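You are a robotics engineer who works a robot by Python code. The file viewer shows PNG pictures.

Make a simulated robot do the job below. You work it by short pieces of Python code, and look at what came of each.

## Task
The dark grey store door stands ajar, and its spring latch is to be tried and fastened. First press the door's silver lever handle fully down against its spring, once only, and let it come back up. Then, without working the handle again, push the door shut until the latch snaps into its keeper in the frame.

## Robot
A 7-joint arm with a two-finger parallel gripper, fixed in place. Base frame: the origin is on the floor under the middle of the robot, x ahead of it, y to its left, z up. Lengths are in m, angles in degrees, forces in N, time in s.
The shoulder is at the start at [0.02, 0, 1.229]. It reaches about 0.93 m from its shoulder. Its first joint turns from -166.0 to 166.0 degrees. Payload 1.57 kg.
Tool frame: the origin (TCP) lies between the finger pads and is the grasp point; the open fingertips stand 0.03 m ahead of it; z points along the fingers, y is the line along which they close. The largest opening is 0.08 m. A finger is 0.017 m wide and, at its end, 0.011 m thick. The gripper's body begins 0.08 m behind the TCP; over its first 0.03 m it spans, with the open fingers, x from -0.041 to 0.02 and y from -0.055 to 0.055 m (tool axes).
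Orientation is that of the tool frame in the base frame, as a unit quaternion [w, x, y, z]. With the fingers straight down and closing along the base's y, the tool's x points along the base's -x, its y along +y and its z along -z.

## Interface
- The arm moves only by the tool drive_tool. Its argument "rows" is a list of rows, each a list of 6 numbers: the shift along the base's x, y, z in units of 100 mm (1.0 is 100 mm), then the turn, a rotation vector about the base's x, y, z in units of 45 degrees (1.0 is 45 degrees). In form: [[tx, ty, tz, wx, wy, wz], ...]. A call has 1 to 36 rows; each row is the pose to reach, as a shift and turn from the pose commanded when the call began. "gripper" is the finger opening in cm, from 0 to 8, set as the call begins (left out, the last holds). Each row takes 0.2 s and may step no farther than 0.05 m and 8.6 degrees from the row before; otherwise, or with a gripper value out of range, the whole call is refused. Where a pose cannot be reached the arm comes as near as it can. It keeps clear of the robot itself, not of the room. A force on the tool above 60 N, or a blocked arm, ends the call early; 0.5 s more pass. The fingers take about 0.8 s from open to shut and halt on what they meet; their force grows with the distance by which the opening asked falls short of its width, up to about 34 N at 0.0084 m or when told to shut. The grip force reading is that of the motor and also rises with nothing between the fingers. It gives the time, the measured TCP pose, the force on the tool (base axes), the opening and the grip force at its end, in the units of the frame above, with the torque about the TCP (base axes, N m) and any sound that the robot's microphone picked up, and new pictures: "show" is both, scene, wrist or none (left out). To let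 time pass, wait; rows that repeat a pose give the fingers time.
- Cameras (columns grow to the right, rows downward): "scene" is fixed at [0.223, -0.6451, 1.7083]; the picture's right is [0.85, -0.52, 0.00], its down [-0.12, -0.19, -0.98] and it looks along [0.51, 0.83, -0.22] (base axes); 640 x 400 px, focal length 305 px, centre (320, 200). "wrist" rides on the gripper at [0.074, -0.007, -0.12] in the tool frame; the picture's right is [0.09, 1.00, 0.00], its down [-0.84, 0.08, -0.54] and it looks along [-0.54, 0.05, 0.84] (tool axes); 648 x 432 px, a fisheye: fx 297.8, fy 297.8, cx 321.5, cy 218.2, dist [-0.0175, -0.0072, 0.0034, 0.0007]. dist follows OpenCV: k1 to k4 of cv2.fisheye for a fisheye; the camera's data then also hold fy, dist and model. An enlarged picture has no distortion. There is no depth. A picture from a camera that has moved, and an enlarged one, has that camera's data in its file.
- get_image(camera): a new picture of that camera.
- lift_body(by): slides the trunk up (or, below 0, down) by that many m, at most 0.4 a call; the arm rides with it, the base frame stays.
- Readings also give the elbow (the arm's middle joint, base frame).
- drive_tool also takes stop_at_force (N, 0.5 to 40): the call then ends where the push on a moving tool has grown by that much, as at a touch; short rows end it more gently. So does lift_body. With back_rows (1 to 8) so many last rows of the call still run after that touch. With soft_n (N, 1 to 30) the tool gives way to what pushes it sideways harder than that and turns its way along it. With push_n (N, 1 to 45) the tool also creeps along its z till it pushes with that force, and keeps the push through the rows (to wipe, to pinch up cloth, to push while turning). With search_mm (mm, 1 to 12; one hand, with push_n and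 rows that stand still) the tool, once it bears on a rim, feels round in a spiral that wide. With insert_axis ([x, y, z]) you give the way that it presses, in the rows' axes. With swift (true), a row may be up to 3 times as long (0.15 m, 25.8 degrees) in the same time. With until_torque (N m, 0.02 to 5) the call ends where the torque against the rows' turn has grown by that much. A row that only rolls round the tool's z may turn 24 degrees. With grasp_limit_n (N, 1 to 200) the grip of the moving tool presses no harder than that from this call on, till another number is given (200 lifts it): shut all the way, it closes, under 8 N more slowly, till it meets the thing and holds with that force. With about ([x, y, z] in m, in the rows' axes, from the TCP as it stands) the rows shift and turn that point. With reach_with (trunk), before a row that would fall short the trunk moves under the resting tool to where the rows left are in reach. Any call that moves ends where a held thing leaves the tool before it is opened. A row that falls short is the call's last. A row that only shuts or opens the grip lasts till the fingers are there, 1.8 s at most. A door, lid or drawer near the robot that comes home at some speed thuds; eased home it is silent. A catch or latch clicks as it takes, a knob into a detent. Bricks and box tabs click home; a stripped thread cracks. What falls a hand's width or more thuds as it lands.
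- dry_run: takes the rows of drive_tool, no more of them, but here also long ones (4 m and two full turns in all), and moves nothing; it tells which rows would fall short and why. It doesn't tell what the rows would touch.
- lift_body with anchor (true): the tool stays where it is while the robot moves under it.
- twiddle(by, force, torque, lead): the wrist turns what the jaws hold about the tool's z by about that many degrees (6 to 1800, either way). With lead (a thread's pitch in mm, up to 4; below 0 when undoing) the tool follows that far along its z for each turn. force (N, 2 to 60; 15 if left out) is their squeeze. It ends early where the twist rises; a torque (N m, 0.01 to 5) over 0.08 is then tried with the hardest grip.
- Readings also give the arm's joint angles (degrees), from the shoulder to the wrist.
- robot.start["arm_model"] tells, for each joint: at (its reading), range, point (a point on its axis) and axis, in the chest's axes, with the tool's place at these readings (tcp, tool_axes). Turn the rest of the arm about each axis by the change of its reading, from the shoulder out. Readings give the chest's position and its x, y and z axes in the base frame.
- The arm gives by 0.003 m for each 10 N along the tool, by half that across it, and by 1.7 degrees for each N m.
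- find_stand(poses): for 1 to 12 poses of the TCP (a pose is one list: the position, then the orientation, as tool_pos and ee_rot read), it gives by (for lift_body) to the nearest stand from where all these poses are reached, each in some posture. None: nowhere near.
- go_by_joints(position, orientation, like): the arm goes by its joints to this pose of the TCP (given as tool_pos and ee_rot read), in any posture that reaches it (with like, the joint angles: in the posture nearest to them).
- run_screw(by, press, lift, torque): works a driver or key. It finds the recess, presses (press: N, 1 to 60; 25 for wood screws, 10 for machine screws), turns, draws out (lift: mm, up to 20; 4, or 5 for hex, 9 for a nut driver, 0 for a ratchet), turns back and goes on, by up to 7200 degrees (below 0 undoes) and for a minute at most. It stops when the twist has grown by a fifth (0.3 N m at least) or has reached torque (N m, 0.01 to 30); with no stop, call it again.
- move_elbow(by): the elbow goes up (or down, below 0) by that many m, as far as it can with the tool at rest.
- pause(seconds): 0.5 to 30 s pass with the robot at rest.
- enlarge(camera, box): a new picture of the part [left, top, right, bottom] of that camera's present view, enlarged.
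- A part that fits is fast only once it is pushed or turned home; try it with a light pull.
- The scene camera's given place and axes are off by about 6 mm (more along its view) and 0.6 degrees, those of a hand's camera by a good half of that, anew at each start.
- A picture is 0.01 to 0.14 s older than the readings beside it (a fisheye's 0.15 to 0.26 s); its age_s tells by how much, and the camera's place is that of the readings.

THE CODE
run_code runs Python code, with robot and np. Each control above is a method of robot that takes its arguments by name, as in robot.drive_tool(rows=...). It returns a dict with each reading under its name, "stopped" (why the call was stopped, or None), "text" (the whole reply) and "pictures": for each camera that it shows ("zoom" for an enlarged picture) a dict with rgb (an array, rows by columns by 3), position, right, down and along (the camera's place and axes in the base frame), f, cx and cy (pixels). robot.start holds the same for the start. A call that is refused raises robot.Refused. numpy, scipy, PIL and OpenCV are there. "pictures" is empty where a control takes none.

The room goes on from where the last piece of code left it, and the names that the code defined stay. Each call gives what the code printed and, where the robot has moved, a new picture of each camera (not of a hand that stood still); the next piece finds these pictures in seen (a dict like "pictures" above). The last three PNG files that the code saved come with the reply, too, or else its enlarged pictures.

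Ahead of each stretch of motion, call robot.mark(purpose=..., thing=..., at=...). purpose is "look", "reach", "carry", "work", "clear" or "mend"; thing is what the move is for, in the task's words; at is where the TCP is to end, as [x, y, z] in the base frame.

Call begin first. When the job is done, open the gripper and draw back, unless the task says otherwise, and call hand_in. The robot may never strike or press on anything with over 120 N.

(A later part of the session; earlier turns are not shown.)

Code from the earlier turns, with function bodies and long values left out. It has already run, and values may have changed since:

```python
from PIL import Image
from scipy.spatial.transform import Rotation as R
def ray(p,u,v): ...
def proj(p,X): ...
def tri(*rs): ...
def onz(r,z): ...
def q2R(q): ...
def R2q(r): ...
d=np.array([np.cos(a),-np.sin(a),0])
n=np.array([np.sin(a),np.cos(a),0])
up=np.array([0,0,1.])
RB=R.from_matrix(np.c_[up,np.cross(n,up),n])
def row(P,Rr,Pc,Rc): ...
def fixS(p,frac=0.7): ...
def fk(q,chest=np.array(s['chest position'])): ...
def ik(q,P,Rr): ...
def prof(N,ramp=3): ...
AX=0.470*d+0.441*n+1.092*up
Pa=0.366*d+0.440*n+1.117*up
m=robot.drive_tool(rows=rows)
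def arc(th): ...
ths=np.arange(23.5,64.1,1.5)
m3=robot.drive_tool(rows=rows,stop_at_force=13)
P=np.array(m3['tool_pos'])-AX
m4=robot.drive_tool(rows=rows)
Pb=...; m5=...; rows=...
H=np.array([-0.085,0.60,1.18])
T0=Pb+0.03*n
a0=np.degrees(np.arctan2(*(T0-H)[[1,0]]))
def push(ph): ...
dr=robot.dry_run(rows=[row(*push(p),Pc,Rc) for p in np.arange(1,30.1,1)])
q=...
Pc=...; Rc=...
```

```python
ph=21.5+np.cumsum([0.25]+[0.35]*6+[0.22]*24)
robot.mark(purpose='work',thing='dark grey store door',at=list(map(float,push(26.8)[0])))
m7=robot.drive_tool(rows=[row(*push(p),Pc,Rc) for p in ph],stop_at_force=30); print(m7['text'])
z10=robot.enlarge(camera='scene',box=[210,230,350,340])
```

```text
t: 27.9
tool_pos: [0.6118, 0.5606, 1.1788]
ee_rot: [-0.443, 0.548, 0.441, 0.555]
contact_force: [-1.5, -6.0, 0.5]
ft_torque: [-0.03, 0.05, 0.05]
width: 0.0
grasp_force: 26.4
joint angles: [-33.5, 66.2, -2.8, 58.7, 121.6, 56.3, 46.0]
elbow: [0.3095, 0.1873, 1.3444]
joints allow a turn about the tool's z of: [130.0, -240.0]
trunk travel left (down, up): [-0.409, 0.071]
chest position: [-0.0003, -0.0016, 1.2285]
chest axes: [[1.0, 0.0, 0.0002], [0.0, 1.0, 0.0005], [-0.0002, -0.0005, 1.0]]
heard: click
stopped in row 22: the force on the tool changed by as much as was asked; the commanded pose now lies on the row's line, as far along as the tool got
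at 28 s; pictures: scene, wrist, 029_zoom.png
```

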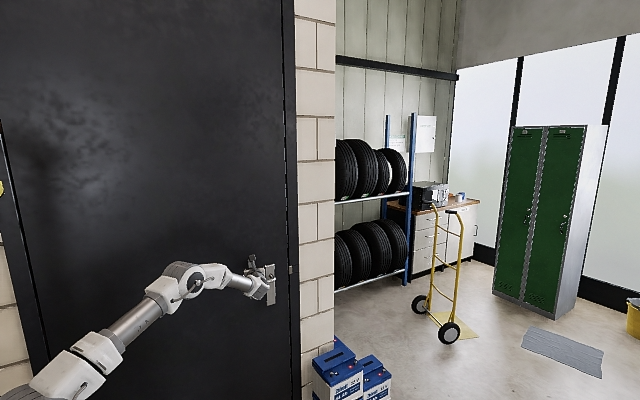

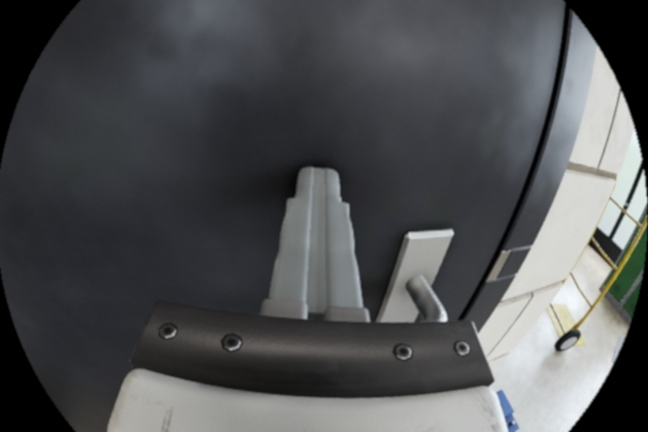

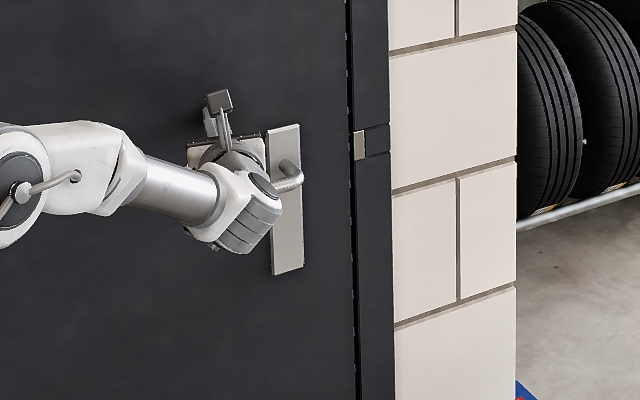

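```python
za=robot.enlarge(camera='wrist',box=[460,225,550,305])
Image.fromarray((255*(za['pictures']['zoom']['rgb']/255)**0.6).astype(np.uint8)).save('a.png')
Pn=np.array(m7['tool_pos']);Rn=q2R(m7['ee_rot'])
sh=Rn.apply([0,0,-0.16])+0.02*up
robot.mark(purpose='clear',thing='dark grey store door',at=list(map(float,Pn+sh)))
m8=robot.drive_tool(rows=[list(sh*10*f)+[0,0,0] for f in prof(7,2)],gripper=8); print(m8['text'])
zb=robot.enlarge(camera='scene',box=[210,230,350,340])
Image.fromarray(np.vstack([z10['pictures']['zoom']['rgb'],zb['pictures']['zoom']['rgb']])).save('b.png')
zc=robot.enlarge(camera='wrist',box=[270,130,480,310])
Image.fromarray(zc['pictures']['zoom']['rgb']).save('c.png')
```

```text
t: 29.9
tool_pos: [0.5767, 0.407, 1.198]
ee_rot: [-0.443, 0.548, 0.439, 0.558]
contact_force: [0.6, 0.3, -0.1]
ft_torque: [-0.01, 0.03, 0.04]
width: 0.08
grasp_force: 0.0
joint angles: [-24.0, 50.0, -5.3, 90.6, 119.6, 73.0, 35.6]
elbow: [0.2921, 0.1171, 1.4323]
joints allow a turn about the tool's z of: [140.0, -240.0]
trunk travel left (down, up): [-0.409, 0.071]
chest position: [-0.0001, -0.0011, 1.2287]
chest axes: [[1.0, 0.0, 0.0], [0.0, 1.0, 0.0], [0.0, 0.0, 1.0]]
at 30 s; pictures: scene, wrist, a.png, b.png, c.png
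```

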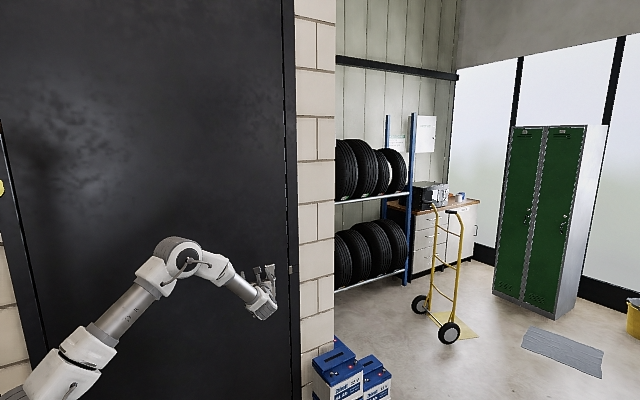

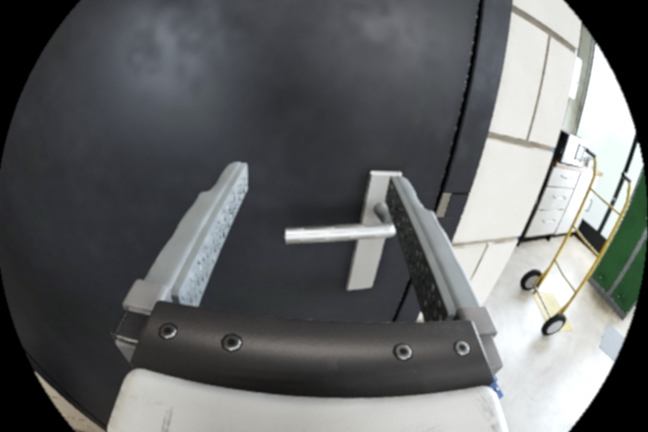

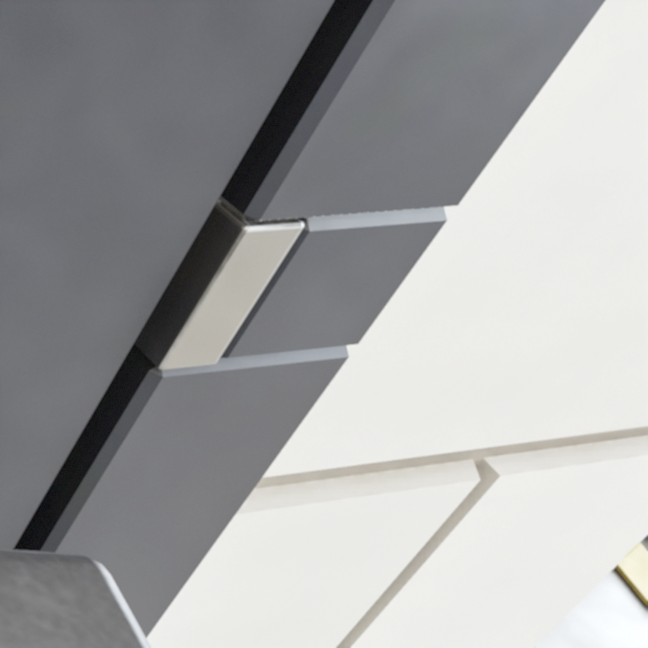

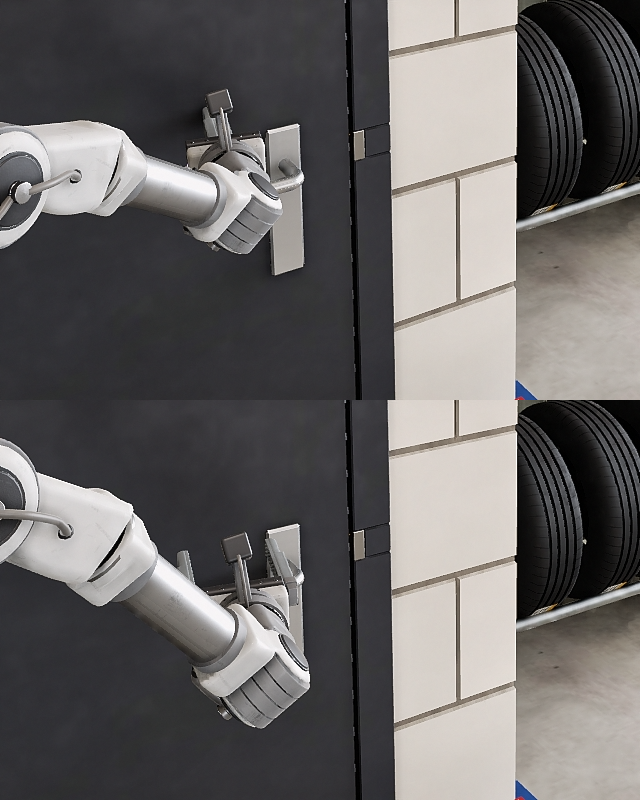

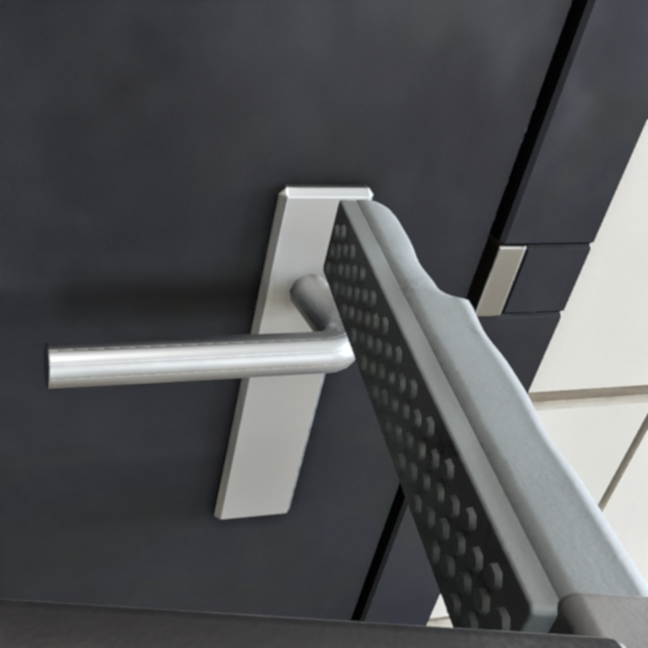

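Request:
hand_in()

```text
Handed in.
```

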